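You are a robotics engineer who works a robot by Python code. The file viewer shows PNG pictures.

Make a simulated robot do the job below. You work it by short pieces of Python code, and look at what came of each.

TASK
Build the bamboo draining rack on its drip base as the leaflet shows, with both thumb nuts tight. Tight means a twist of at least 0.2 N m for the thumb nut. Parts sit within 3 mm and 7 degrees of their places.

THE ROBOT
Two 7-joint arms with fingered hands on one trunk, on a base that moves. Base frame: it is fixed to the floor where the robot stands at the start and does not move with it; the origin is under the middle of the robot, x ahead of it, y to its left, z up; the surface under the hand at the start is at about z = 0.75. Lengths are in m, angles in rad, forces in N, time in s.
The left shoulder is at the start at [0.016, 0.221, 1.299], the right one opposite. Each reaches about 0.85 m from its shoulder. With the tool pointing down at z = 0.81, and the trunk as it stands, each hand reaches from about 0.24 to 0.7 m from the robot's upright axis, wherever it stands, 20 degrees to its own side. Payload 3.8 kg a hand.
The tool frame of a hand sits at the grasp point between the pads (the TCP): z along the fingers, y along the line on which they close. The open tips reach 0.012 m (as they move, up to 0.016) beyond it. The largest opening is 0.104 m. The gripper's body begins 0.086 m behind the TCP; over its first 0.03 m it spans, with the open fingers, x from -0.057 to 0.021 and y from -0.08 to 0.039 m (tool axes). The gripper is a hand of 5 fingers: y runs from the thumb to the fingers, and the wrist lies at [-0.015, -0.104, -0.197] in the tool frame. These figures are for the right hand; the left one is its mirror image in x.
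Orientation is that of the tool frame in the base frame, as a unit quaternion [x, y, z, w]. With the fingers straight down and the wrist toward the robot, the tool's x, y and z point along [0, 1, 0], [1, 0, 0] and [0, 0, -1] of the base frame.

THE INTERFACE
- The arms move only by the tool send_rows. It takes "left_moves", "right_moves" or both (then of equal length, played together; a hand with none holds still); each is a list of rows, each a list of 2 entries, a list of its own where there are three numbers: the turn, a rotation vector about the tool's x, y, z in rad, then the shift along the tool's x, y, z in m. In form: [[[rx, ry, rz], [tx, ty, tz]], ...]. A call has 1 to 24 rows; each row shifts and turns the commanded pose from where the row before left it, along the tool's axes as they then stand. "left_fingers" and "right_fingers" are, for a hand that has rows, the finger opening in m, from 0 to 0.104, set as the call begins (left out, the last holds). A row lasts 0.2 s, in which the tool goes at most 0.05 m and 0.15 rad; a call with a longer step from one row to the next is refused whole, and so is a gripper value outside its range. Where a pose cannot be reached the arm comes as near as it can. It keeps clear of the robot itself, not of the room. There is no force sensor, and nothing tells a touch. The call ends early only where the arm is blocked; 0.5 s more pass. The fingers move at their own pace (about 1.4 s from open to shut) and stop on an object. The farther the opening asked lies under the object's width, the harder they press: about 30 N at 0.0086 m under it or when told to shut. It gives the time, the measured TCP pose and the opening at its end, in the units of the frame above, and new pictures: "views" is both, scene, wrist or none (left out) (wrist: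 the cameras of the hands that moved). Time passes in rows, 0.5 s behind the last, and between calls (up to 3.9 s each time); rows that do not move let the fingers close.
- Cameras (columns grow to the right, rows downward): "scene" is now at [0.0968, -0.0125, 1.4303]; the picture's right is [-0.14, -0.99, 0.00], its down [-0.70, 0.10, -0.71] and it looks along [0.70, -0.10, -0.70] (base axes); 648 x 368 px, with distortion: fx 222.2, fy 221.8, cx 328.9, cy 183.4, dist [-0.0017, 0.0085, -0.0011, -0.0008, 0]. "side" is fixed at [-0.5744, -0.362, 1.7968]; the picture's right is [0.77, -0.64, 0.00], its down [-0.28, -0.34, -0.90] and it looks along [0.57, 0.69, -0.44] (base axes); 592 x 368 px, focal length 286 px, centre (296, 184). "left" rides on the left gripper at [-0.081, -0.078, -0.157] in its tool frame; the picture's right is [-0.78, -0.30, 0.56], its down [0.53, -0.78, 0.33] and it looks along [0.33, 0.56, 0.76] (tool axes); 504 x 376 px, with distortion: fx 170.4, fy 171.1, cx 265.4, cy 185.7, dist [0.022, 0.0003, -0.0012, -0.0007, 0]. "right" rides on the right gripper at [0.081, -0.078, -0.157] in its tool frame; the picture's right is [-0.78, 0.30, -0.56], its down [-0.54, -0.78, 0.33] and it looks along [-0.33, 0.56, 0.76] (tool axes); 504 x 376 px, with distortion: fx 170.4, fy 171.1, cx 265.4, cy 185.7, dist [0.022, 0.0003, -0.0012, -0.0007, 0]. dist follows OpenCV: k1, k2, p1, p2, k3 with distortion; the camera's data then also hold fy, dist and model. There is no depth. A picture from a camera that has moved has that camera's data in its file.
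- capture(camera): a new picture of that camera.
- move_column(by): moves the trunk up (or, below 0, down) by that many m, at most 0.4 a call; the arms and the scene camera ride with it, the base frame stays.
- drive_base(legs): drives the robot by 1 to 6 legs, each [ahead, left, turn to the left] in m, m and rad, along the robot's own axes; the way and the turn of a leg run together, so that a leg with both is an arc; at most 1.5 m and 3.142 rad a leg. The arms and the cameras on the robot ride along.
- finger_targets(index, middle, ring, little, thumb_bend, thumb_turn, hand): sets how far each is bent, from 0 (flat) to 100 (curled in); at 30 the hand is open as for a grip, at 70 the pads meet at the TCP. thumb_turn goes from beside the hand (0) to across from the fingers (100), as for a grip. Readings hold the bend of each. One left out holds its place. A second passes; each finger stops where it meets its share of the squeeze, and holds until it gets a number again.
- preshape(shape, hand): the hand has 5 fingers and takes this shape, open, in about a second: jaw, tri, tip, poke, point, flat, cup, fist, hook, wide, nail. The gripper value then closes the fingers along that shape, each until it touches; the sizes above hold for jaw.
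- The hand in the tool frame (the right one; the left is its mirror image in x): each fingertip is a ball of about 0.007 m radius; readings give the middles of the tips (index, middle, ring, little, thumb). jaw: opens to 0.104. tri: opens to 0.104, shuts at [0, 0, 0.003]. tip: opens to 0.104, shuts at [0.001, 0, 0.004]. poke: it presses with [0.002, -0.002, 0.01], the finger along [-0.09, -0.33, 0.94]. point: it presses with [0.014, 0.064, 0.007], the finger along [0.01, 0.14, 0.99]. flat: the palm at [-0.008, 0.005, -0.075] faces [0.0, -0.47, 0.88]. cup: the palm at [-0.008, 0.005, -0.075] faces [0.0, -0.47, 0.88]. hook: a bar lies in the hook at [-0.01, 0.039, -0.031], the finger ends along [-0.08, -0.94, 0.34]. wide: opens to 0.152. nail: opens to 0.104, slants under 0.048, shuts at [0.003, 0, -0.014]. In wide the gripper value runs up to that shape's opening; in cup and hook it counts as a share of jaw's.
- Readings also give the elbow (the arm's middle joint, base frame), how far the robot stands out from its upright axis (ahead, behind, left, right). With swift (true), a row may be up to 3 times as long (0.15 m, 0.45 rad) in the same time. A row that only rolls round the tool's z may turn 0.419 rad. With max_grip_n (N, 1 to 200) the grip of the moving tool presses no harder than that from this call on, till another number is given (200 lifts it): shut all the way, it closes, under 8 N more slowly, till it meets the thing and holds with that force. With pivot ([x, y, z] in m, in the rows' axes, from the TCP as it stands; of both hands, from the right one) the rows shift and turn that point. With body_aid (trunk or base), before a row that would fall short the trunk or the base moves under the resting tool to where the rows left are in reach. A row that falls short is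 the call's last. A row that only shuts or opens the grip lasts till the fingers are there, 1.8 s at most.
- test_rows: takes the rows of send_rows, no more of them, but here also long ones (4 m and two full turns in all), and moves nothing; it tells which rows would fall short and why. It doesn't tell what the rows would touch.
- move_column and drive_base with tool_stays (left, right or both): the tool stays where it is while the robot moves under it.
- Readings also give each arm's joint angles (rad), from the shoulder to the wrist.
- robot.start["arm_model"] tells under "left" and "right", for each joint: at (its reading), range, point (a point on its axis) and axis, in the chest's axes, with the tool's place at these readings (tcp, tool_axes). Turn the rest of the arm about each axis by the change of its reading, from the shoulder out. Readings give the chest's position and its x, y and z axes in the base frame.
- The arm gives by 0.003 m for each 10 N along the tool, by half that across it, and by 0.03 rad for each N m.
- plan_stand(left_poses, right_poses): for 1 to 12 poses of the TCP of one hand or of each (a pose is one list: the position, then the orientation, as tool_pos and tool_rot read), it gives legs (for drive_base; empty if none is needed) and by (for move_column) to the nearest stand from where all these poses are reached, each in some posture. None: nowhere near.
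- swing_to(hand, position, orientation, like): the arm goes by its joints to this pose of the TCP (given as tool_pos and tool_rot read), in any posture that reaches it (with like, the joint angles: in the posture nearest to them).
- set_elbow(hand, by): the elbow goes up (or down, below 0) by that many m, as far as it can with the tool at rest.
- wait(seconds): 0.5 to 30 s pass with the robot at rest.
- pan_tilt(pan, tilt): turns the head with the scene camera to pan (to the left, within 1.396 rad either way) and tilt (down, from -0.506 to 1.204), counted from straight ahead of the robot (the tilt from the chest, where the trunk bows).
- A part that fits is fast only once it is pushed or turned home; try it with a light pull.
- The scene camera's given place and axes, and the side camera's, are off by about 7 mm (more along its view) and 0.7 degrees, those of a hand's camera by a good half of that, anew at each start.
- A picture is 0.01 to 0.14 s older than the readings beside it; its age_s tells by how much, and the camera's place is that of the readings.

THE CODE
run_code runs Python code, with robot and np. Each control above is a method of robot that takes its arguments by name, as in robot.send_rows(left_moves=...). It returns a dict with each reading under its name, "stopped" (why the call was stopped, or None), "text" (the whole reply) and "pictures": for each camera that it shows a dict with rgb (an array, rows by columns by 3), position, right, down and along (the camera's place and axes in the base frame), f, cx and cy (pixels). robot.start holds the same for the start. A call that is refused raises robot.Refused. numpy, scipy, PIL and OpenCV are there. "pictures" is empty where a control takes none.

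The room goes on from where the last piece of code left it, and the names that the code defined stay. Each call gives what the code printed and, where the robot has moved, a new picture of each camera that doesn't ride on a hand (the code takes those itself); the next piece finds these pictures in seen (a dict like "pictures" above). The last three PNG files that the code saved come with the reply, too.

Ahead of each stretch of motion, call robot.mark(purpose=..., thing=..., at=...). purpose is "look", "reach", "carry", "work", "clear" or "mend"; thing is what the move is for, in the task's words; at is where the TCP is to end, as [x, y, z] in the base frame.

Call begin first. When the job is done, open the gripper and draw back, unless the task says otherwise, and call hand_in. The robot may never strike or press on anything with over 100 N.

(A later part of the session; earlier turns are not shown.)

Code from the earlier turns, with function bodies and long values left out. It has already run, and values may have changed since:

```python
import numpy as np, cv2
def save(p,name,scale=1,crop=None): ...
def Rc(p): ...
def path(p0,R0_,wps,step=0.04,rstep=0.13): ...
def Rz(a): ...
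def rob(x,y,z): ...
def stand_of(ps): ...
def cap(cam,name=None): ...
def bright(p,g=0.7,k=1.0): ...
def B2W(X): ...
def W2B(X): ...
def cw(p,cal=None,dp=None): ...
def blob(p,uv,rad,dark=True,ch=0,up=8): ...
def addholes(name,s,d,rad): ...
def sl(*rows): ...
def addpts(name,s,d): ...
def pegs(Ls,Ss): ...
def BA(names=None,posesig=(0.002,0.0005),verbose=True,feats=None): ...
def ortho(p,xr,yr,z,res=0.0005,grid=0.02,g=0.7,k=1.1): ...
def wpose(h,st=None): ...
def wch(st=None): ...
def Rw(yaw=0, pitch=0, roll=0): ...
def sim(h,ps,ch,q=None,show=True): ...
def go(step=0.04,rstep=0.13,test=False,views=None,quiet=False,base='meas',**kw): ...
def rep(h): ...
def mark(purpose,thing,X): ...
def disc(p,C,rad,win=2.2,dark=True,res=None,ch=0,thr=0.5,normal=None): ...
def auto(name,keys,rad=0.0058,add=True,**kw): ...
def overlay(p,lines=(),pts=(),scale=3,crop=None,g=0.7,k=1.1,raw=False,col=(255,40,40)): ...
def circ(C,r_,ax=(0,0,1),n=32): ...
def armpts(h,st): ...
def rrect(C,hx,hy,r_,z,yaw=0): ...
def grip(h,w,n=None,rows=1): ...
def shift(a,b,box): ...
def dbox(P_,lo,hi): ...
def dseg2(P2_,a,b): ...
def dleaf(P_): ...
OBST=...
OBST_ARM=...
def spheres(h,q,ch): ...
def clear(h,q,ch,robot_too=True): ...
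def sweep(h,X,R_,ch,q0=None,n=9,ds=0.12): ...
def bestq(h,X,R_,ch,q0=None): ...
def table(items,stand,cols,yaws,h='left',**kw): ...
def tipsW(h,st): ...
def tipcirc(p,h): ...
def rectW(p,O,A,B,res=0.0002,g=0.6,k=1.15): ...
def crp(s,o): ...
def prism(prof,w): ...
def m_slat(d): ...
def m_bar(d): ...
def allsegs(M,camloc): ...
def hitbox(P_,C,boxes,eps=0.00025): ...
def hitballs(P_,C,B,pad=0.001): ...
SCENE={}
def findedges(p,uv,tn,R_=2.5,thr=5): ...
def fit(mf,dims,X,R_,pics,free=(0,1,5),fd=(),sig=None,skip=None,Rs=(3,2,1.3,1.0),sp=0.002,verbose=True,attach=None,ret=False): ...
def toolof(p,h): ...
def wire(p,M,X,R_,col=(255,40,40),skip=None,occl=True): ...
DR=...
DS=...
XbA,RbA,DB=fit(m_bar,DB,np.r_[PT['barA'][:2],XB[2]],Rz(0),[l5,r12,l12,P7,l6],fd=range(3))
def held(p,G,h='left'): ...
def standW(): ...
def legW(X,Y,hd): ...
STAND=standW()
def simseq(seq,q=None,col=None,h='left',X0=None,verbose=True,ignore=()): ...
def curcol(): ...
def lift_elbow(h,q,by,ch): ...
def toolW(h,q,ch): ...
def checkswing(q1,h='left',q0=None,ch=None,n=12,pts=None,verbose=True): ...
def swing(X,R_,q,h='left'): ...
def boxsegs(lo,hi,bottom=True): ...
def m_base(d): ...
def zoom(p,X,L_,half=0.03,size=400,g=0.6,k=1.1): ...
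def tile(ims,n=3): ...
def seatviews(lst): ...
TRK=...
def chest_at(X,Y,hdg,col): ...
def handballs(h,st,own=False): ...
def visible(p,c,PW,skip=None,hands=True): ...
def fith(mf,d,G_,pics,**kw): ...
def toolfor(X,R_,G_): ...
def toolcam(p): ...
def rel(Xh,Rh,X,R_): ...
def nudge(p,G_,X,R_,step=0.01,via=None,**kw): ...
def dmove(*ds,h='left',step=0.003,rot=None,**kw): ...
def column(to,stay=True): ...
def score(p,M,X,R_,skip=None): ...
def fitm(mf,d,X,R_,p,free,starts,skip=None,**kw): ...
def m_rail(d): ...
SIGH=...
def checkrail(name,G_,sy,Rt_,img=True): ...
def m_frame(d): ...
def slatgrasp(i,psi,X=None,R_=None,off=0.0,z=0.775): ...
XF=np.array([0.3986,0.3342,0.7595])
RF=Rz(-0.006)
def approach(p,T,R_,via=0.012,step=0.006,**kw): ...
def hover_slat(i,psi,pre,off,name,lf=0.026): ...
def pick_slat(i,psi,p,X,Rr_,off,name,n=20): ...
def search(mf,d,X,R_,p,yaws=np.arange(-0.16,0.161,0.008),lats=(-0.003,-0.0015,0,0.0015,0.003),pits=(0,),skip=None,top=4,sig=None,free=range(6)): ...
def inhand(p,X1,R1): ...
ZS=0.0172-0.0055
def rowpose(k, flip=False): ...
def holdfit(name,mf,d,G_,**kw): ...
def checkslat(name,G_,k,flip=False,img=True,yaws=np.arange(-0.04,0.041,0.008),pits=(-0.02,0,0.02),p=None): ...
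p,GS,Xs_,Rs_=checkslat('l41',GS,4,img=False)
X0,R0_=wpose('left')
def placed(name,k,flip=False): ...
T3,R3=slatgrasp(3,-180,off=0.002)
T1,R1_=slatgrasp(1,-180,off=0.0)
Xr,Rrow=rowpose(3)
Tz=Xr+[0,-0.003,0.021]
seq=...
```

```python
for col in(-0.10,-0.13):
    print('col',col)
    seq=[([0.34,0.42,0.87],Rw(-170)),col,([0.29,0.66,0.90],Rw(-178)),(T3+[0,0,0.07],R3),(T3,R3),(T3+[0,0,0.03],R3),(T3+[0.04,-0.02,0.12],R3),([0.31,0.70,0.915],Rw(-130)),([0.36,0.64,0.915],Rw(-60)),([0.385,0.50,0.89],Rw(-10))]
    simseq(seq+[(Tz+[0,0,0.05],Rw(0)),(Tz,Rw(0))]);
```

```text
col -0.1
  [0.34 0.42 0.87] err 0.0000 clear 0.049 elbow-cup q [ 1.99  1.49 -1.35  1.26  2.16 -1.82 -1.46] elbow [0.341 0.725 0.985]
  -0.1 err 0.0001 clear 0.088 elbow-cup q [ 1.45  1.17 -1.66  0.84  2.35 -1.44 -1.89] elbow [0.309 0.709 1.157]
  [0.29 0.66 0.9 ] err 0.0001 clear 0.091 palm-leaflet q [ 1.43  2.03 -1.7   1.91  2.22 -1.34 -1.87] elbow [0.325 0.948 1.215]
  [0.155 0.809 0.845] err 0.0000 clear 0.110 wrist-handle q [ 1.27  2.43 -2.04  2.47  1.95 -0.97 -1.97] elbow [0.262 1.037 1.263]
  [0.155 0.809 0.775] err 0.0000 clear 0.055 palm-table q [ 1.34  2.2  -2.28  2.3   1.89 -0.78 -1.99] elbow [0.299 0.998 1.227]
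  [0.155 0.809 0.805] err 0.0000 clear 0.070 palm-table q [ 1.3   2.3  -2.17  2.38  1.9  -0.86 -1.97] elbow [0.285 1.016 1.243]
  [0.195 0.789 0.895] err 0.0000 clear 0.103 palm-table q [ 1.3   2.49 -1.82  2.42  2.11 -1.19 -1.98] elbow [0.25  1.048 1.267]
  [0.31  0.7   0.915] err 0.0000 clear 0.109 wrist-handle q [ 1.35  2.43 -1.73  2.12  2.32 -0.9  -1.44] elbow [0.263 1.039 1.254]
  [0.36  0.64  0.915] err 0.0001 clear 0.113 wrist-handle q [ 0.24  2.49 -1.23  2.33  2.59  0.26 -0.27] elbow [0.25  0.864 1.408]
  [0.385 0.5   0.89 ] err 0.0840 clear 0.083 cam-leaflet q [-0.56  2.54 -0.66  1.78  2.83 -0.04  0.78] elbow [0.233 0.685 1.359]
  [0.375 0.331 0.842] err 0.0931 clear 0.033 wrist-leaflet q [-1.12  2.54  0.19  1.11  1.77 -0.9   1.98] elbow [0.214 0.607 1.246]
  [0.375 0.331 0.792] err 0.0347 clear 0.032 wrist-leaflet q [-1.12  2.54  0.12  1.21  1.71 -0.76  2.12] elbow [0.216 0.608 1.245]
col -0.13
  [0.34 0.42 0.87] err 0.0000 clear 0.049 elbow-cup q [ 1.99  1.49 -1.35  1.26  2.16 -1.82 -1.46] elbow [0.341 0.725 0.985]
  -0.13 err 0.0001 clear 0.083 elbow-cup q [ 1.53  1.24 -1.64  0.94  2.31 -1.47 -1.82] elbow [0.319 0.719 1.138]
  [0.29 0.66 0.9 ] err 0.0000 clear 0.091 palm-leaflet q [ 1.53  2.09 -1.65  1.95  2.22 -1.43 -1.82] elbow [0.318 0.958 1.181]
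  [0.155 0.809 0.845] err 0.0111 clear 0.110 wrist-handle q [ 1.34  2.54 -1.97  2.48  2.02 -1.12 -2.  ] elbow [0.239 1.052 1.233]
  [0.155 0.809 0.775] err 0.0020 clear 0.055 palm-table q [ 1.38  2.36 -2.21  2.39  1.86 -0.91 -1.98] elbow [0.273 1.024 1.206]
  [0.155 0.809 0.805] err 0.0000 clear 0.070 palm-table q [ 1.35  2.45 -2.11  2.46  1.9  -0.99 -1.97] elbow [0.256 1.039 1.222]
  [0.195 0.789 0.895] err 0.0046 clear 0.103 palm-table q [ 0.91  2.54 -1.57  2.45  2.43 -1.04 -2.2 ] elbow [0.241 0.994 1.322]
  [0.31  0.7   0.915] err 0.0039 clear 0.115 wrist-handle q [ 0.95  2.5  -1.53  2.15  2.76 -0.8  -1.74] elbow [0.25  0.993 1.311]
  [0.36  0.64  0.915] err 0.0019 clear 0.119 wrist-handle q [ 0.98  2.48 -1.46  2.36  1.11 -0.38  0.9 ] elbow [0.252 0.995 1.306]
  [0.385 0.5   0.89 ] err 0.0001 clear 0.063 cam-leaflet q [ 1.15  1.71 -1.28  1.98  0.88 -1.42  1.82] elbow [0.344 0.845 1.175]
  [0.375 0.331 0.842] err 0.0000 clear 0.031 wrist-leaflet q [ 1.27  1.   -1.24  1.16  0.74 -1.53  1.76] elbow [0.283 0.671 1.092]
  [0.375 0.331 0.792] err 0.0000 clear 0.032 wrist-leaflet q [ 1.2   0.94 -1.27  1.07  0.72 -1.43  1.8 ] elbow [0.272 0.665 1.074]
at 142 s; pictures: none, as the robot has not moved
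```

```python
def heldclear(wps,pts,X0=None):
    cur=X0 or wpose('left'); w=(9,'')
    for X,R_ in path(*cur,[s for s in wps if not np.isscalar(s)],0.02,0.08):
        P_=X+pts@R_.T; ds={k:dbox(P_,*v).min() for k,v in {**OBST,**OBST_ARM}.items() if k not in('table','traylow')}; ds['leaflet']=dleaf(P_).min(); k=min(ds,key=ds.get); w=min(w,(round(float(ds[k]),3),k))
    return w
SLP=np.array([[x,y,z] for x in np.linspace(-0.16,0.165,14) for y in(-0.011,0.011) for z in(-0.003,0.021)])
for col in(-0.10,-0.115):
    print('col',col)
    carry=[(T3+[0,0,0.03],R3),(T3+[0.03,-0.03,0.11],R3),([0.27,0.68,0.915],Rw(-175)),([0.375,0.53,0.915],Rw(-130)),([0.385,0.46,0.905],Rw(-60)),([0.385,0.40,0.875],Rw(-5)),(Tz+[0,0,0.045],Rw(0))]
    seq=[([0.34,0.42,0.87],Rw(-170)),col,([0.29,0.66,0.90],Rw(-178)),(T3+[0,0,0.07],R3),(T3,R3)]+carry
    simseq(seq+[(Tz,Rw(0))]); print(heldclear(carry,SLP,(T3,R3)))
```

```text
col -0.1
  [0.34 0.42 0.87] err 0.0000 clear 0.049 elbow-cup q [ 1.99  1.49 -1.35  1.26  2.16 -1.82 -1.46] elbow [0.341 0.725 0.985]
  -0.1 err 0.0001 clear 0.088 elbow-cup q [ 1.45  1.17 -1.66  0.84  2.35 -1.44 -1.89] elbow [0.309 0.709 1.157]
  [0.29 0.66 0.9 ] err 0.0001 clear 0.091 palm-leaflet q [ 1.43  2.03 -1.7   1.91  2.22 -1.34 -1.87] elbow [0.325 0.948 1.215]
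  [0.155 0.809 0.845] err 0.0000 clear 0.110 wrist-handle q [ 1.27  2.43 -2.04  2.47  1.95 -0.97 -1.97] elbow [0.262 1.037 1.263]
  [0.155 0.809 0.775] err 0.0000 clear 0.055 palm-table q [ 1.34  2.2  -2.28  2.3   1.89 -0.78 -1.99] elbow [0.299 0.998 1.227]
  [0.155 0.809 0.805] err 0.0000 clear 0.070 palm-table q [ 1.3   2.3  -2.17  2.38  1.9  -0.86 -1.97] elbow [0.285 1.016 1.243]
  [0.185 0.779 0.885] err 0.0000 clear 0.105 palm-table q [ 1.31  2.44 -1.85  2.42  2.08 -1.14 -1.93] elbow [0.261 1.039 1.26 ]
  [0.27  0.68  0.915] err 0.0000 clear 0.109 palm-leaflet q [ 1.4   2.15 -1.66  2.04  2.24 -1.3  -1.81] elbow [0.312 0.976 1.229]
  [0.375 0.53  0.915] err 0.0000 clear 0.062 wrist-handle q [ 1.41  1.84 -1.6   1.59  2.29 -0.98 -1.26] elbow [0.34  0.895 1.206]
  [0.385 0.46  0.905] err 0.0001 clear 0.067 wrist-handle q [ 1.12  1.77 -1.35  1.85  1.05 -0.74  0.92] elbow [0.343 0.868 1.214]
  [0.385 0.4   0.875] err 0.0000 clear 0.055 wrist-leaflet q [ 1.19  1.27 -1.3   1.5   0.8  -1.48  1.8 ] elbow [0.322 0.743 1.146]
  [0.375 0.331 0.837] err 0.0000 clear 0.031 wrist-leaflet q [ 1.23  0.93 -1.31  1.04  0.75 -1.44  1.78] elbow [0.27  0.666 1.114]
  [0.375 0.331 0.792] err 0.0000 clear 0.032 wrist-leaflet q [ 1.18  0.86 -1.33  0.92  0.73 -1.35  1.8 ] elbow [0.255 0.658 1.096]
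(0.025, 'cup')
col -0.115
  [0.34 0.42 0.87] err 0.0000 clear 0.049 elbow-cup q [ 1.99  1.49 -1.35  1.26  2.16 -1.82 -1.46] elbow [0.341 0.725 0.985]
  -0.115 err 0.0001 clear 0.086 elbow-cup q [ 1.49  1.21 -1.65  0.89  2.33 -1.46 -1.85] elbow [0.314 0.715 1.148]
  [0.29 0.66 0.9 ] err 0.0000 clear 0.091 palm-leaflet q [ 1.48  2.07 -1.67  1.93  2.22 -1.38 -1.84] elbow [0.322 0.953 1.199]
  [0.155 0.809 0.845] err 0.0044 clear 0.110 wrist-handle q [ 1.34  2.5  -2.03  2.48  1.96 -1.07 -1.97] elbow [0.246 1.051 1.242]
  [0.155 0.809 0.775] err 0.0000 clear 0.055 palm-table q [ 1.4   2.3  -2.27  2.35  1.85 -0.87 -1.97] elbow [0.283 1.019 1.211]
  [0.155 0.809 0.805] err 0.0000 clear 0.070 palm-table q [ 1.36  2.39 -2.16  2.42  1.88 -0.95 -1.96] elbow [0.267 1.034 1.227]
  [0.185 0.779 0.885] err 0.0000 clear 0.105 palm-table q [ 1.38  2.5  -1.82  2.45  2.08 -1.22 -1.91] elbow [0.248 1.05  1.239]
  [0.27  0.68  0.915] err 0.0000 clear 0.109 palm-leaflet q [ 1.45  2.18 -1.64  2.06  2.23 -1.35 -1.78] elbow [0.307 0.981 1.21 ]
  [0.375 0.53  0.915] err 0.0000 clear 0.062 wrist-handle q [ 1.45  1.87 -1.58  1.61  2.26 -1.02 -1.23] elbow [0.339 0.899 1.191]
  [0.385 0.46  0.905] err 0.0001 clear 0.067 wrist-handle q [ 1.16  1.8  -1.34  1.88  1.08 -0.77  0.89] elbow [0.342 0.872 1.202]
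  [0.385 0.4   0.875] err 0.0000 clear 0.055 wrist-leaflet q [ 1.22  1.3  -1.29  1.53  0.81 -1.51  1.79] elbow [0.325 0.744 1.136]
  [0.375 0.331 0.837] err 0.0000 clear 0.031 wrist-leaflet q [ 1.26  0.97 -1.3   1.1   0.75 -1.48  1.78] elbow [0.277 0.668 1.104]
  [0.375 0.331 0.792] err 0.0000 clear 0.032 wrist-leaflet q [ 1.2   0.91 -1.32  1.    0.74 -1.39  1.8 ] elbow [0.265 0.661 1.087]
(0.025, 'cup')
at 142 s; pictures: none, as the robot has not moved
```

```python
mark('reach','slat',T3)
go(left=[([0.34,0.42,0.87],Rw(-170))],lf=0.026); column(-0.10)
c,R_=wch(); TRK.append((curcol(),float(STAND[1]-c[1]),float(np.arcsin(-R_[2,0])),float(c[2]))); TRK.append((-0.29,0.078,0.368,0.9905))
p,X,Rr_=hover_slat(3,-180,[([0.29,0.66,0.90],Rw(-178)),(T3+[0.01,-0.01,0.07],R3)],0.0022,'l43')
def pick_slat(i,psi,p,X,Rr_,off,name,n=15,z=0.7735):
    T,R_=slatgrasp(i,psi,X,Rr_,off=off,z=z); approach(p,T,R_); p2=cap('left',name+'a')
    grip('left',0.0,n); p3=cap('left',name)
    X1,R1=search(m_slat,DS,X,Rr_,p3); rel(X1,R1,X,Rr_); G_=inhand(p3,X1,R1); print('G',G_[0])
    save(np.vstack([overlay(p2,[],[],2.5,(120,90,504,300),0.6),overlay(p3,wire(p3,m_slat(DS),X1,R1),[],2.5,(120,90,504,300),0.6)]),'a.png'); return G_
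GS=pick_slat(3,-180,p,X,Rr_,0.0022,'l44')
```

```text
left at [0.3428 0.4205 0.8699] err mm [ 2.8  0.5 -0.1] rot mrad [-2. -4. -4.] grip 0.0255 elbow [0.341 0.724 0.983] q [ 1.98  1.49 -1.33  1.26  2.15 -1.83 -1.47]
col -0.1 [-0.1705  0.8888  1.1993] 0.092 
left at [0.3429 0.4204 0.8697] err mm [ 2.9  0.4 -0.3] rot mrad [ 4. -0. -1.] grip 0.0255 elbow [0.303 0.708 1.156] q [ 1.4   1.13 -1.63  0.77  2.34 -1.47 -1.91]
sim (np.float64(0.055005994214153454), 'palm-table') 6.748001559986634e-05
TEST 14 rows: ['every row is in reach']
left at [0.158  0.809  0.8095] err mm [ 3.2  0.3 -0.5] rot mrad [-2.  2.  3.] grip 0.0255 elbow [0.287 1.012 1.249] q [ 1.24  2.28 -2.13  2.38  1.94 -0.84 -1.98]
fit d [-0.7 -0.8  0.   0.   0.  -0.5] dims [319.7  20.7  23.9  19.2   5.7 260.5] sd [0.  0.1 0.4] n/med [(429, 0.13)]
approach [ -3.5  -0.7 -35.8] [ 2. -3. -2.]
left at [0.1508 0.809  0.7742] err mm [-3.8  0.7  0.5] rot mrad [-2.  3.  2.] grip 0.0255 elbow [0.307 0.991 1.231] q [ 1.3   2.16 -2.27  2.3   1.91 -0.74 -1.98]
left grip 0.0122 bend [65.0, 66.0, 67.0, 71.0, 63.0, 100.0] tips [[-4.4, 13.2, 5.1], [11.0, 12.4, 2.4], [28.1, 10.3, 0.7], [43.3, 7.8, -12.6], [-0.9, -17.3, 3.6]]
search [0.072, 0.0, 0.003] scores [21.1, 21.1, 21.1, 21.1]
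rel pos mm [ 0.6  2.4 -0.1] rot mrad [-22.   4.  73.]
G [ 0.0042 -0.0016  0.0213]
at 152 s; pictures: scene, side, a.png
```

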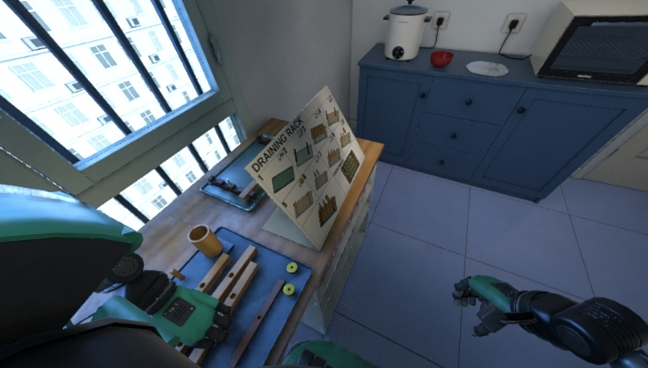

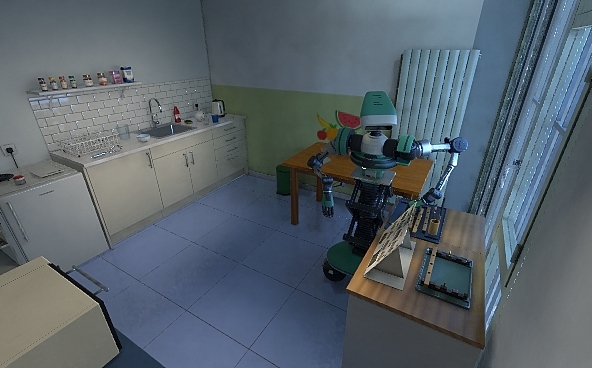

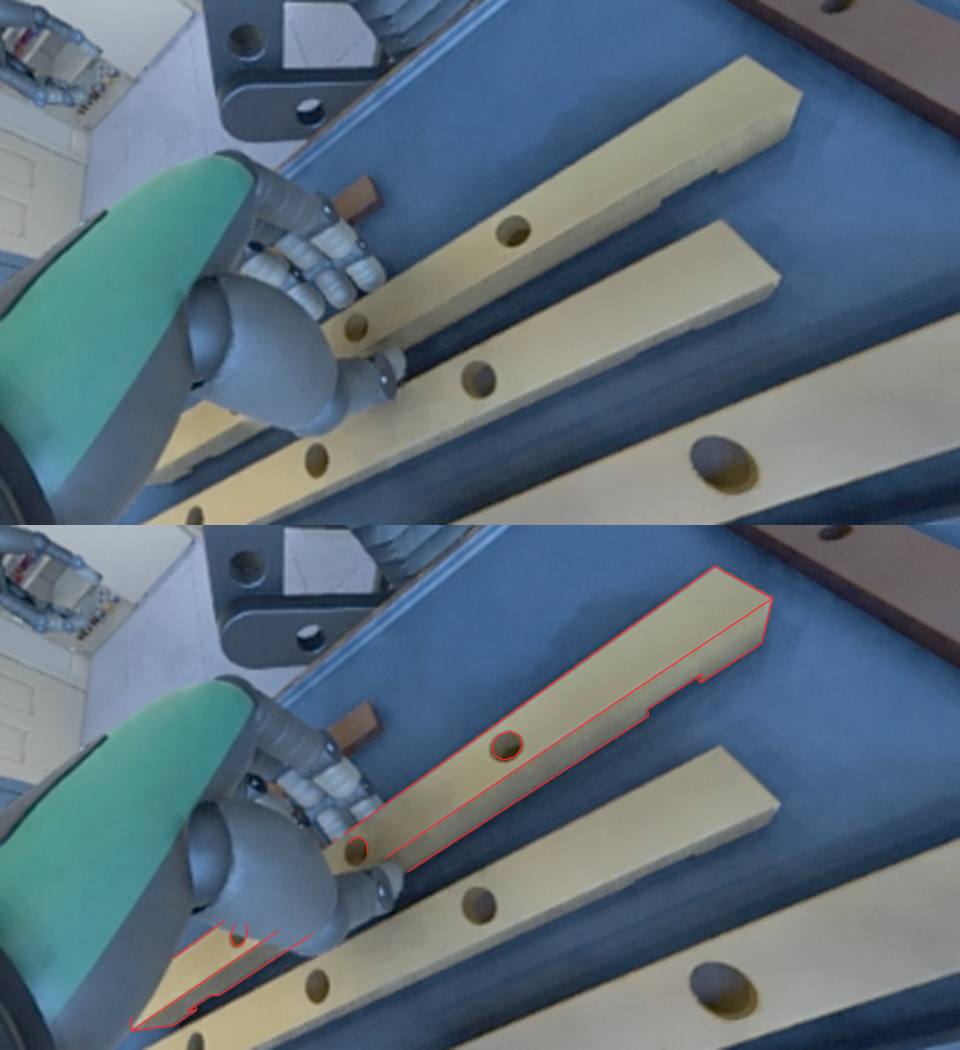

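```python
def carry_slat(k,G_,mid,name,flip=True):
    X0,R0_=wpose('left'); Xr,Rrow=rowpose(k,flip); Tx,Tr=toolfor(Xr+[0,0,0.042],Rrow,G_); Tr=Rw(np.degrees(np.arctan2(Tr[1,1],Tr[0,1]))+1.0)
    wp=[(X0+[0,0,0.03],R0_,0.015)]+mid+[(Tx+[0,0,0.012],Tr),(Tx,Tr)]
    q,w,e=simseq(wp+[(Tx-[0,0,0.042],Tr)],verbose=False); hc=heldclear(wp[1:],SLP,wp[0][:2]); print('sim',w,round(e,4),hc,q.round(2))
    assert go(test=True,left=wp) and w[0]>0.02 and hc[0]>0.018 and e<0.01
    mark('carry','slat',Tx); go(left=wp)
    return checkslat(name,G_,k,flip,yaws=np.arange(-0.12,0.121,0.008),pits=(-0.04,-0.02,0,0.02,0.04))
X0,R0_=wpose('left')
mid=[(X0+[0.03,-0.03,0.11],R0_),([0.27,0.68,0.92],Rw(-175)),([0.375,0.53,0.92],Rw(-130)),([0.385,0.46,0.905],Rw(-60)),([0.385,0.40,0.875],Rw(-8))]
p,GS,Xs_,Rs_=carry_slat(3,GS,mid,'l45')
save(overlay(p,wire(p,m_slat(DS),*held(p,GS),skip='held'),[],2.5,None,0.6),'b.png')
```

```text
sim (np.float64(0.03257041190429132), 'wrist-leaflet') 0.0001 (0.028, 'cup') [ 1.15  0.86 -1.32  0.91  0.72 -1.3   1.75]
TEST 36 rows: ['every row is in reach']
left at [0.3735 0.3283 0.8347] err mm [-1.9 -1.8  0.1] rot mrad [ 0. -8. -3.] grip 0.0115 elbow [0.266 0.672 1.111] q [ 1.18  0.92 -1.28  1.03  0.71 -1.4   1.73]
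search [0.016, 0.04, 0.0] scores [19.0, 19.0, 19.0, 19.0]
in hand [ 4.1 -0.8 22.8] change [-13.  51.  20.] tilt [-52. -29.]
fit d [-2.1 -0.2  0.5  0.   0.  -1. ] dims [260.] sd [0.1 0.1 0.1 0.5] n/med [(471, 0.3)]
left  end off (X,Y,z) mm [-5.7 -1.9 45.8]
right end off (X,Y,z) mm [ 3.6 -1.4 32.2]
roll -30.0
at 160 s; pictures: scene, side, a.png, b.png
```

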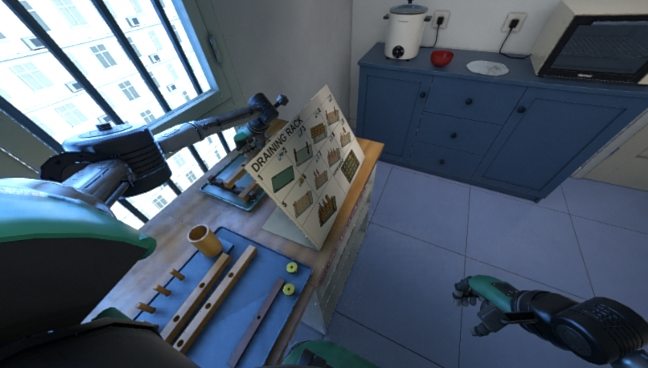

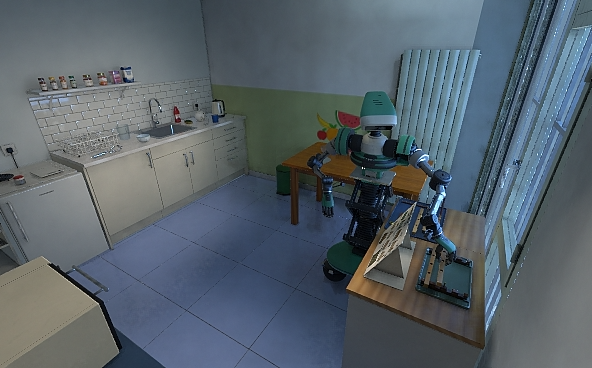

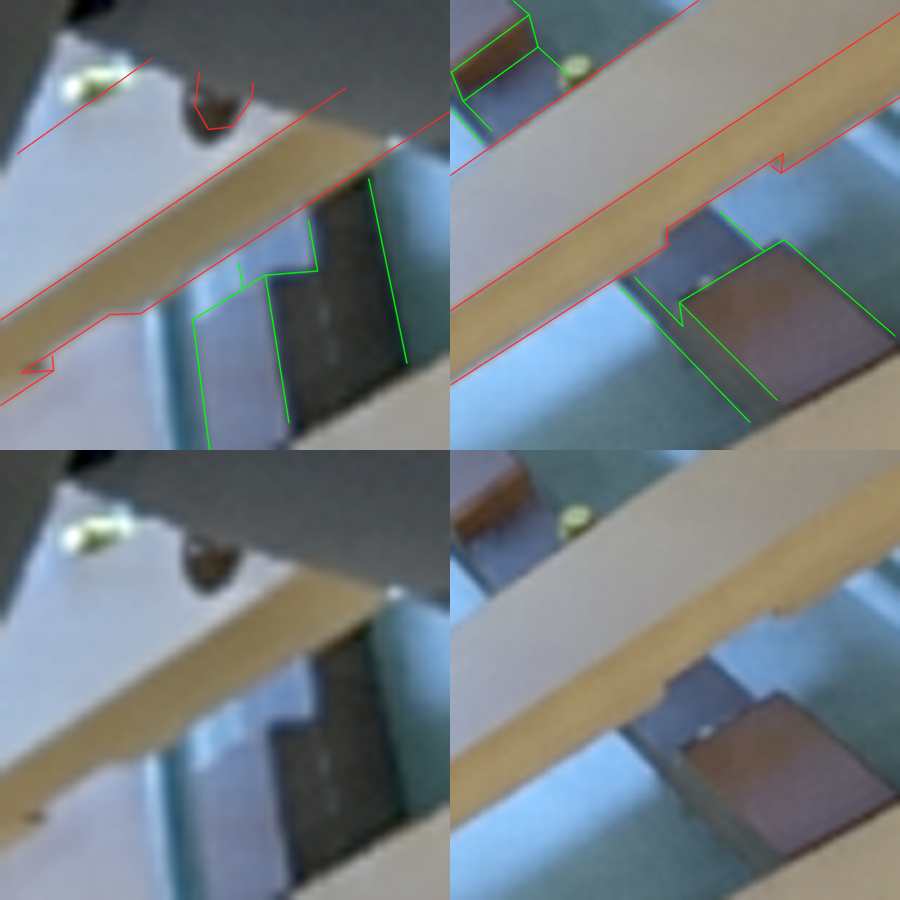

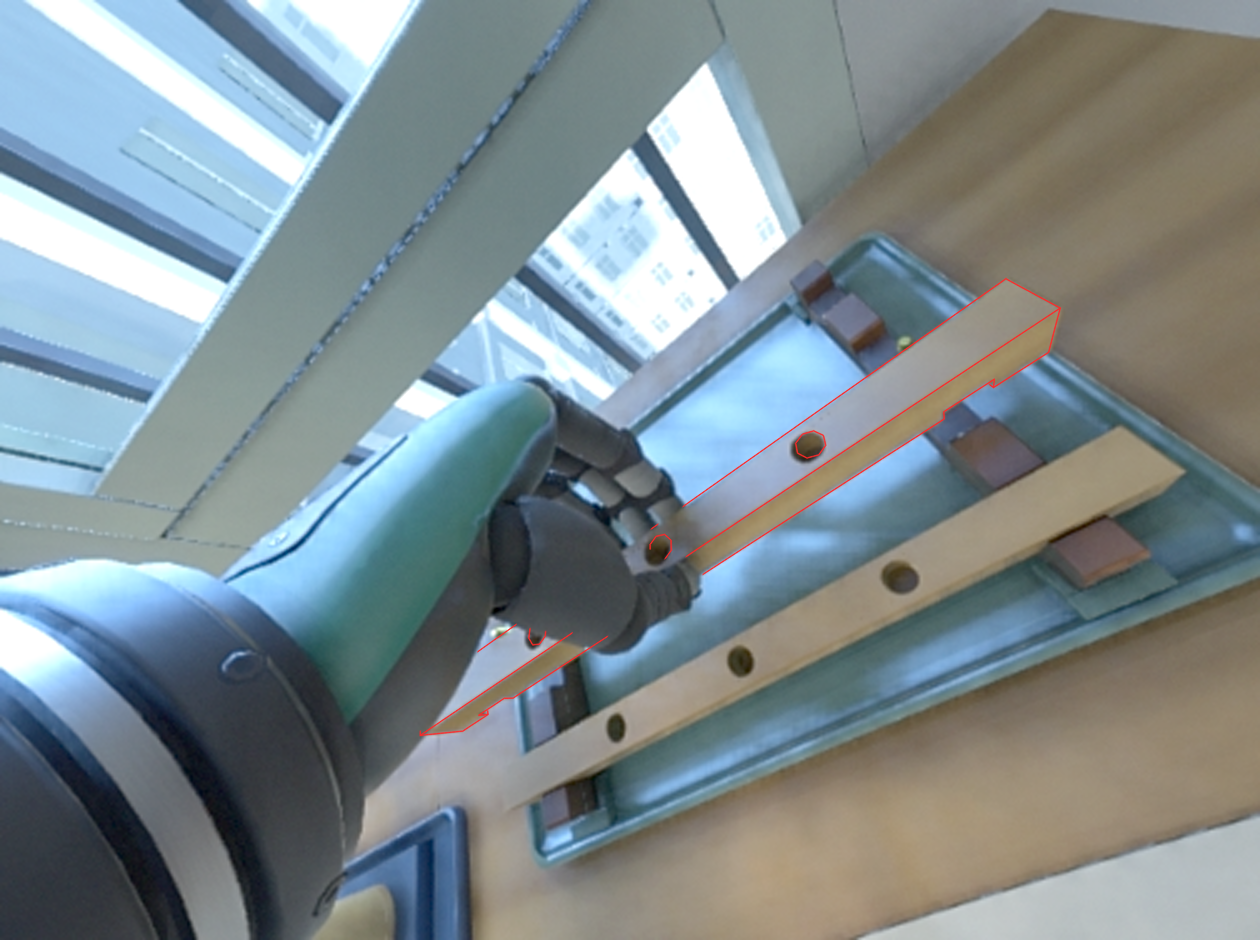

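```python
import inspect
print(wpose('left'))
```

```text
save (p, name, scale=1, crop=None)
Kd (p)
Rc (p)
ray (p, uv)
onz (p, uv, z)
proj (p, X)
tri (obs)
sc (x, y)
h2 (x, y)
least_squares (fun, x0, jac='2-point', bounds=(-inf, inf), method='trf', ftol=1e-08, xtol=1e-08, gtol=1e-08, x_scale=None, loss='linear', f_scale=1.0, diff_step=None, tr_solver=None, tr_options=None, jac_sparsity=None, max_nfev=None, verbose=0, args=(), kwargs=None, callback=None, workers=None)
fk (h, q, full=False)
chest (st)
ik (h, X, R, ch, q0, margin=0.03, it=60)
b_ (x, y)
pose (h, st=None)
rv (*v)
ang (A, B)
interp (p0, R0_, p1, R1, n)
path (p0, R0_, wps, step=0.04, rstep=0.13)
torows (p0, R0_, ps)
upd (res)
resync ()
T2B (u, n, z=None)
B2T (X)
legs_to (wps, cur=None)
h3 (x, y)
rect (p, O, A, B, w, h, interp=4)
projf (p, X)
Rz (a)
rob (x, y, z)
stand_of (ps)
cap (cam, name=None)
bright (p, g=0.7, k=1.0)
B2W (X)
W2B (X)
cw (p, cal=None, dp=None)
blob (p, uv, rad, dark=True, ch=0, up=8)
addholes (name, s, d, rad)
sl (*rows)
addpts (name, s, d)
pegs (Ls, Ss)
BA (names=None, posesig=(0.002, 0.0005), verbose=True, feats=None)
ortho (p, xr, yr, z, res=0.0005, grid=0.02, g=0.7, k=1.1)
wpose (h, st=None)
wch (st=None)
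Rw (yaw=0, pitch=0, roll=0)
sim (h, ps, ch, q=None, show=True)
go (step=0.04, rstep=0.13, test=False, views=None, quiet=False, base='meas', **kw)
rep (h)
mark (purpose, thing, X)
disc (p, C, rad, win=2.2, dark=True, res=None, ch=0, thr=0.5, normal=None)
auto (name, keys, rad=0.0058, add=True, **kw)
overlay (p, lines=(), pts=(), scale=3, crop=None, g=0.7, k=1.1, raw=False, col=(255, 40, 40))
circ (C, r_, ax=(0, 0, 1), n=32)
armpts (h, st)
rrect (C, hx, hy, r_, z, yaw=0)
grip (h, w, n=None, rows=1)
shift (a, b, box)
chest_at (X, Y, hdg, col)
dbox (P_, lo, hi)
dseg2 (P2_, a, b)
dleaf (P_)
spheres (h, q, ch)
clear (h, q, ch, robot_too=True)
sweep (h, X, R_, ch, q0=None, n=9, ds=0.12)
bestq (h, X, R_, ch, q0=None)
table (items, stand, cols, yaws, h='left', **kw)
tipsW (h, st)
tipcirc (p, h)
rectW (p, O, A, B, res=0.0002, g=0.6, k=1.15)
map_coordinates (input, coordinates, output=None, order=3, mode='constant', cval=0.0, prefilter=True)
crp (s, o)
a_ (x, y)
c_ (x, y)
prism (prof, w)
m_rail (d)
m_slat (d)
m_bar (d)
allsegs (M, camloc)
hitbox (P_, C, boxes, eps=0.00025)
handballs (h, st, own=False)
hitballs (P_, C, B, pad=0.001)
visible (p, c, PW, skip=None, hands=True)
findedges (p, uv, tn, R_=2.5, thr=5)
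fit (mf, dims, X, R_, pics, free=(0, 1, 5), fd=(), sig=None, skip=None, Rs=(3, 2, 1.3, 1.0), sp=0.002, verbose=True, attach=None, ret=False)
toolof (p, h)
wire (p, M, X, R_, col=(255, 40, 40), skip=None, occl=True)
held (p, G, h='left')
standW ()
legW (X, Y, hd)
simseq (seq, q=None, col=None, h='left', X0=None, verbose=True, ignore=())
curcol ()
lift_elbow (h, q, by, ch)
toolW (h, q, ch)
checkswing (q1, h='left', q0=None, ch=None, n=12, pts=None, verbose=True)
swing (X, R_, q, h='left')
boxsegs (lo, hi, bottom=True)
m_base (d)
zoom (p, X, L_, half=0.03, size=400, g=0.6, k=1.1)
tile (ims, n=3)
seatviews (lst)
_vis (p, c, PW, skip=None, hands=True)
fith (mf, d, G_, pics, **kw)
toolfor (X, R_, G_)
toolcam (p)
rel (Xh, Rh, X, R_)
dmove (*ds, h='left', step=0.003, rot=None, **kw)
checkrail (name, G_, sy, Rt_, img=True)
column (to, stay=True)
score (p, M, X, R_, skip=None)
fitm (mf, d, X, R_, p, free, starts, skip=None, **kw)
_mr (d)
m_frame (d)
slatgrasp (i, psi, X=None, R_=None, off=0.0, z=0.775)
approach (p, T, R_, via=0.012, step=0.006, **kw)
hover_slat (i, psi, pre, off, name, lf=0.026)
pick_slat (i, psi, p, X, Rr_, off, name, n=15, z=0.7735)
search (mf, d, X, R_, p, yaws=array([-0.16 , -0.152, -0.144, -0.136, -0.128, -0.12 , -0.112, -0.104, -0.096, -0.088, -0.08 , -0.072, -0.064, -0.056, -0.048, -0.04 , -0.032,
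       -0.024, -0.016, -0.008,  0.   ,  0.008,  0.016,  0.024,  0.032,  0.04 ,  0.048,  0.056,  0.064,  0.072,  0.08 ,  0.088,  0.096,  0.104,
        0.112,  0.12 ,  0.128,  0.136,  0.144,  0.152,  0.16 ]), lats=(-0.003, -0.0015, 0, 0.0015, 0.003), pits=(0,), skip=None, top=4, sig=None, free=range(0, 6))
inhand (p, X1, R1)
rowpose (k, flip=False)
holdfit (name, mf, d, G_, **kw)
checkslat (name, G_, k, flip=False, img=True, yaws=array([-0.04 , -0.032, -0.024, -0.016, -0.008,  0.   ,  0.008,  0.016,  0.024,  0.032,  0.04 ]), pits=(-0.02, 0, 0.02), p=None)
placed (name, k, flip=False)
heldclear (wps, pts, X0=None)
carry_slat (k, G_, mid, name, flip=True)
(array([0.3735, 0.3283, 0.8347]), array([[ 0.0638,  0.9979,  0.0082],
       [ 0.998 , -0.0638,  0.0004],
       [ 0.0009,  0.0082, -1.    ]]))
at 160 s; pictures: none, as the robot has not moved
```

```python
mark('carry','slat',(0.3746,0.330,0.795))
nudge(p,GS,Xs_+[0,0,0.016],Rs_,0.012)
p,GS,Xs_,Rs_=checkslat('l46',GS,3,True)
```

```text
nudge [  0.2   2.9 -22.8] [-52. -30. -37.]
left at [0.3752 0.3314 0.8141] err mm [1.5 0.2 2.2] rot mrad [3. 7. 0.] grip 0.0115 elbow [0.274 0.68  1.105] q [ 1.13  0.96 -1.29  1.09  0.67 -1.32  1.79]
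search [0.0, 0.0, 0.0] scores [20.4, 20.4, 20.4, 20.4]
in hand [ 4.4 -1.  22.4] change [ 5. -3. -2.] tilt [-3.  2.]
fit d [-0.7 -0.2 -0.7  0.   0.  -3.1] dims [260.] sd [0.1 0.1 0.1 0.6] n/med [(479, 0.32)]
left  end off (X,Y,z) mm [ 1.8  1.1 19.3]
right end off (X,Y,z) mm [ 0.9  1.1 18.6]
roll 2.0
at 161 s; pictures: scene, side, a.png
```

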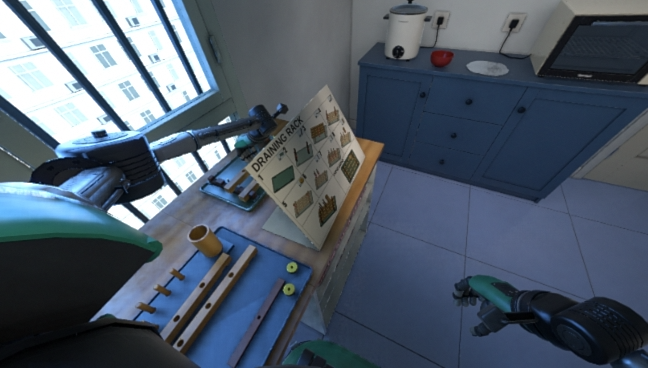

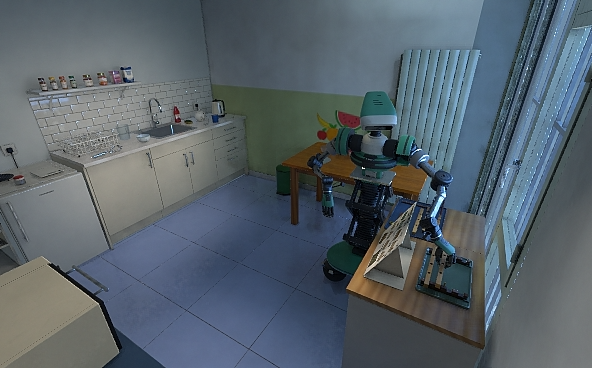

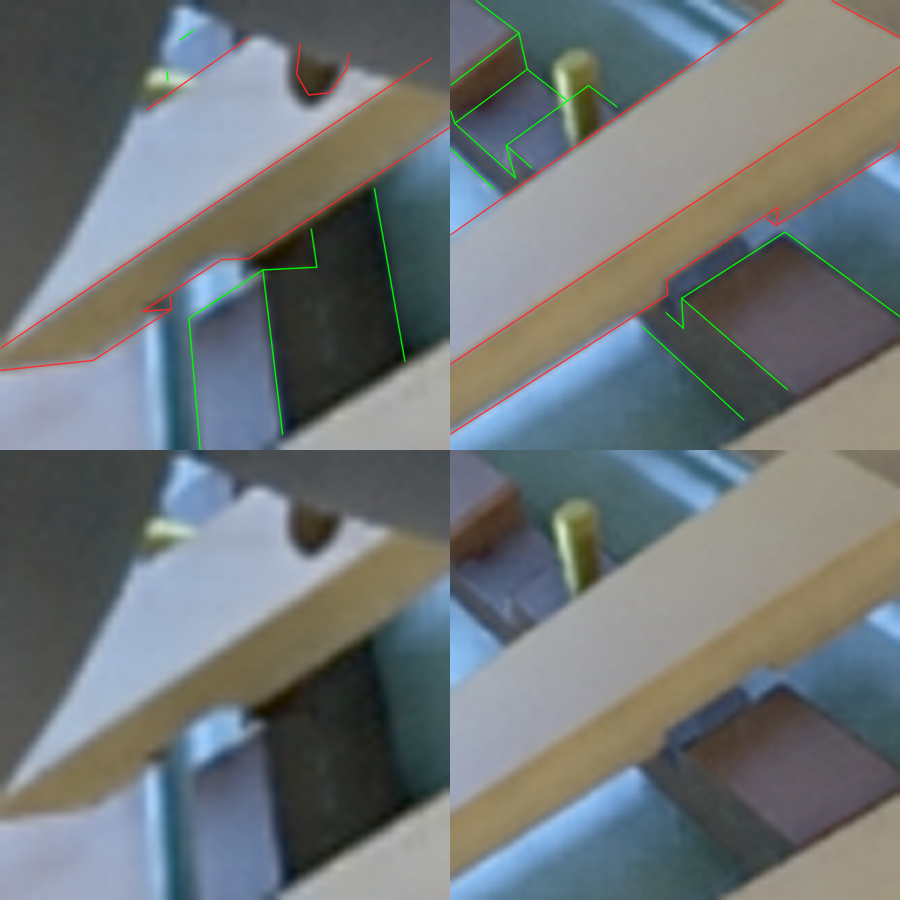

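```python
nudge(p,GS,Xs_+[-0.0007,0.0003,-0.001],Rs_,0.004,via=0.0165)
p,GS,Xs_,Rs_=checkslat('l47',GS,3,True)
```

```text
nudge [ -2.   -0.8 -20. ] [-3.  2.  3.]
left at [0.3742 0.3309 0.7949] err mm [1.  0.3 0.8] rot mrad [-5. -7. -3.] grip 0.0122 elbow [0.266 0.68  1.096] q [ 1.1   0.92 -1.29  1.04  0.65 -1.28  1.81]
search [0.016, 0.0, 0.0] scores [21.5, 21.5, 21.5, 21.4]
in hand [ 4.4 -1.3 21.5] change [-22.  -3.   7.] tilt [  8. -18.]
fit d [-1.3  1.1  0.5  0.   0.  -0.4] dims [260.] sd [0.1 0.1 0.1 0.5] n/med [(456, 0.32)]
left  end off (X,Y,z) mm [-0.  -0.5 -0.1]
right end off (X,Y,z) mm [ 0.9 -0.5  1.9]
roll -18.0
at 163 s; pictures: scene, side, a.png
```

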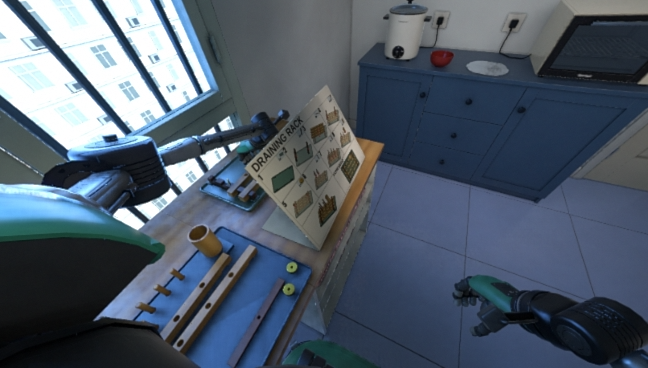

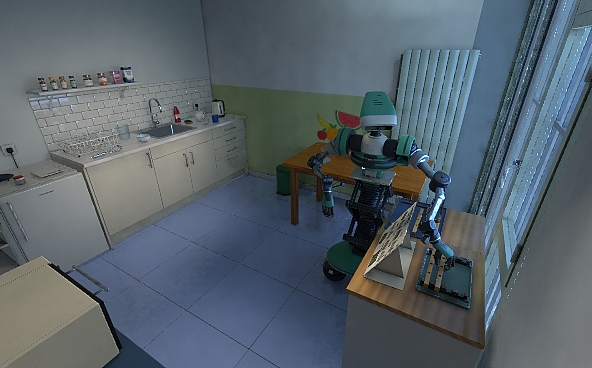

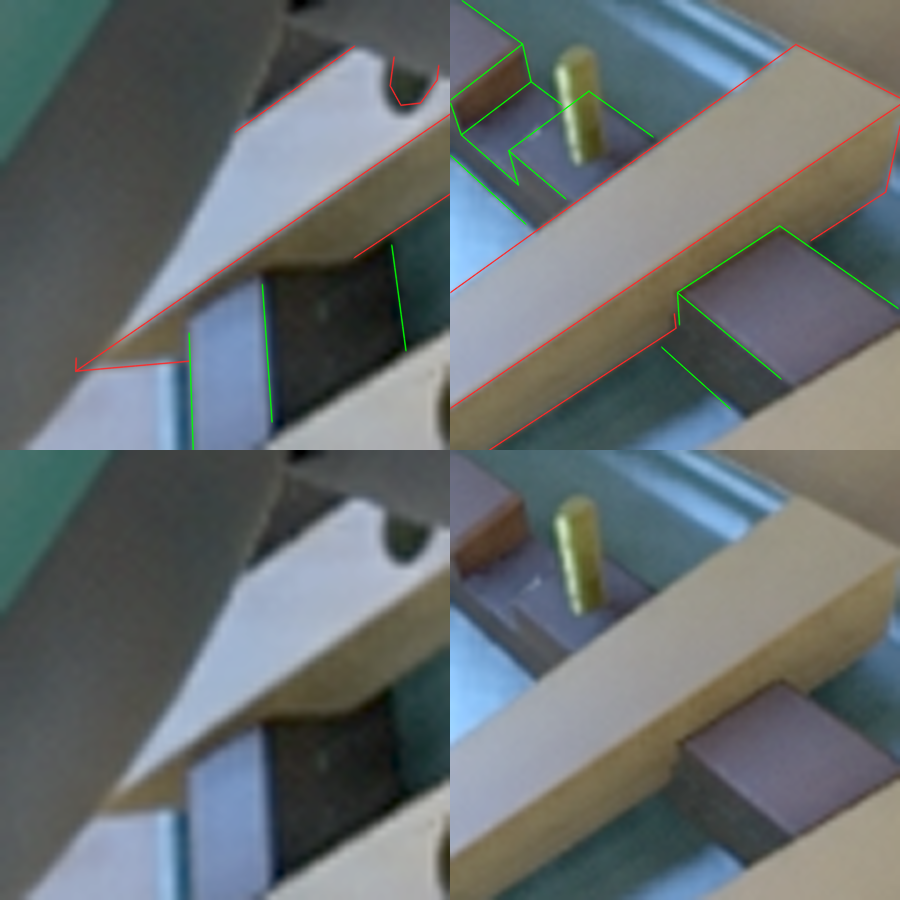

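```python
print(DS,DR,DB,ZS)
mark('work','slat',(0.374,0.331,0.792))
dmove((-0.0007,0,-0.0028))
p,GS,Xs_,Rs_=checkslat('l48',GS,3,True)
```

```text
[0.3197 0.0207 0.0239 0.0192 0.0057 0.2605] [0.195  0.0183 0.0292 0.0217 0.012  0.048 ] [0.1843 0.0182 0.0078] 0.0117
left at [0.3748 0.3311 0.7925] err mm [2.3 0.5 1.2] rot mrad [-0. -2.  0.] grip 0.0112 elbow [0.269 0.677 1.096] q [ 1.09  0.92 -1.29  1.04  0.65 -1.28  1.82]
search [0.008, 0.02, 0.0] scores [21.5, 21.5, 21.5, 21.5]
in hand [ 4.3 -1.2 21.7] change [ 2. 18.  1.] tilt [ -9. -14.]
fit d [-1.4  0.6 -0.   0.   0.  -2.8] dims [260.] sd [0.1 0.1 0.1 0.6] n/med [(459, 0.32)]
left  end off (X,Y,z) mm [-0.1 -0.5  0. ]
right end off (X,Y,z) mm [ 0.9 -0.5 -2.3]
roll -14.0
at 163 s; pictures: scene, side, a.png
```

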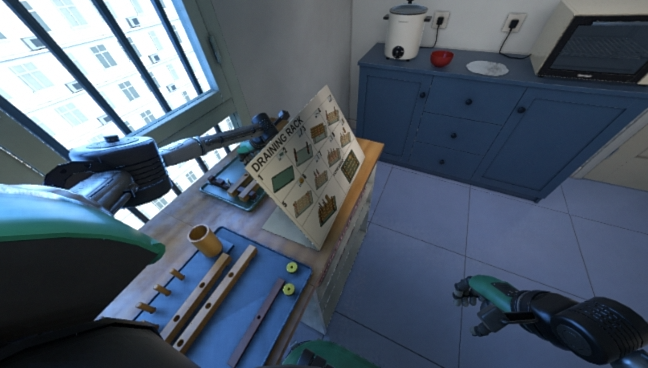

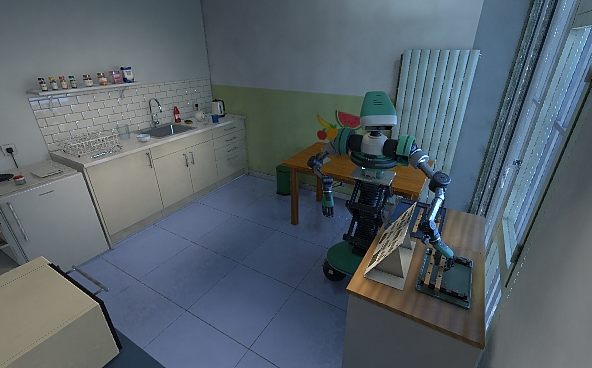

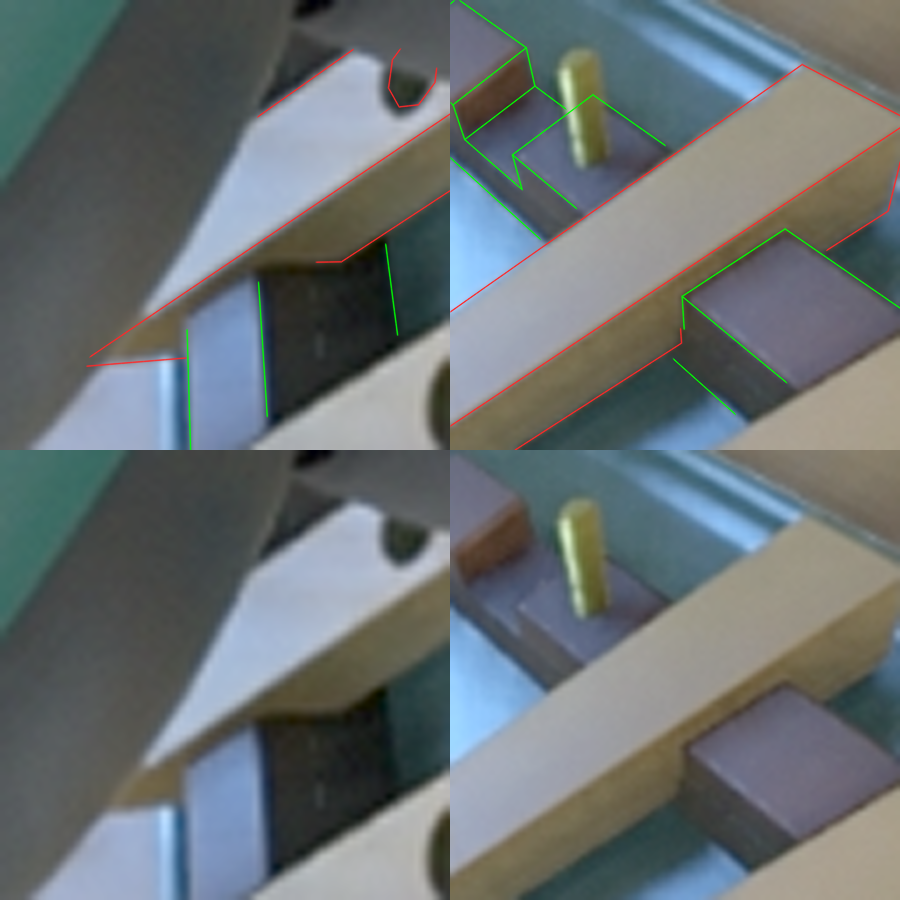

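```python
Xf,Rf,_=fit(m_frame,[0.26],XF,RF,[p],free=range(6),skip='frame',sig=[.003,.003,.002,.01,.01,.01])
X4,R4,_=fit(m_slat,DS,*SCENE['row4'][1:],[p],free=range(6),skip='row4',sig=[.002,.002,.002,.01,.01,.01])
Xh,Rh=held(p,GS)
for nm,(X_,R_) in dict(r4=(X4,R4),held=(Xh,Rh)).items():
    for s in(1,-1):
        e=X_+R_@[s*0.13,0,0.0239]; print(nm,(Rf.T@(e-Xf)*1e3).round(1))
save(overlay(p,wire(p,m_slat(DS),X4,R4,skip='row4')+wire(p,m_slat(DS),Xh,Rh,skip='held'),[],2.5,None,0.6),'a.png')
```

```text
fit d [-1.2  0.5 -0.3  1.1  6.  -3.8] dims [260.] sd [0.1 0.1 0.1 1.5 1.9 0.6] n/med [(457, 0.27)]
fit d [-0.9 -0.4 -2.6  3.7 11.1 -2.6] dims [319.7  20.7  23.9  19.2   5.7 260.5] sd [0.1 0.2 0.3 2.9 2.4 0.6] n/med [(524, 0.25)]
r4 [-71.8 128.9  33.2]
r4 [ -71.5 -131.1   32.5]
held [ -23.  -130.6   33.6]
held [-24.4 129.4  35.6]
at 163 s; pictures: a.png
```

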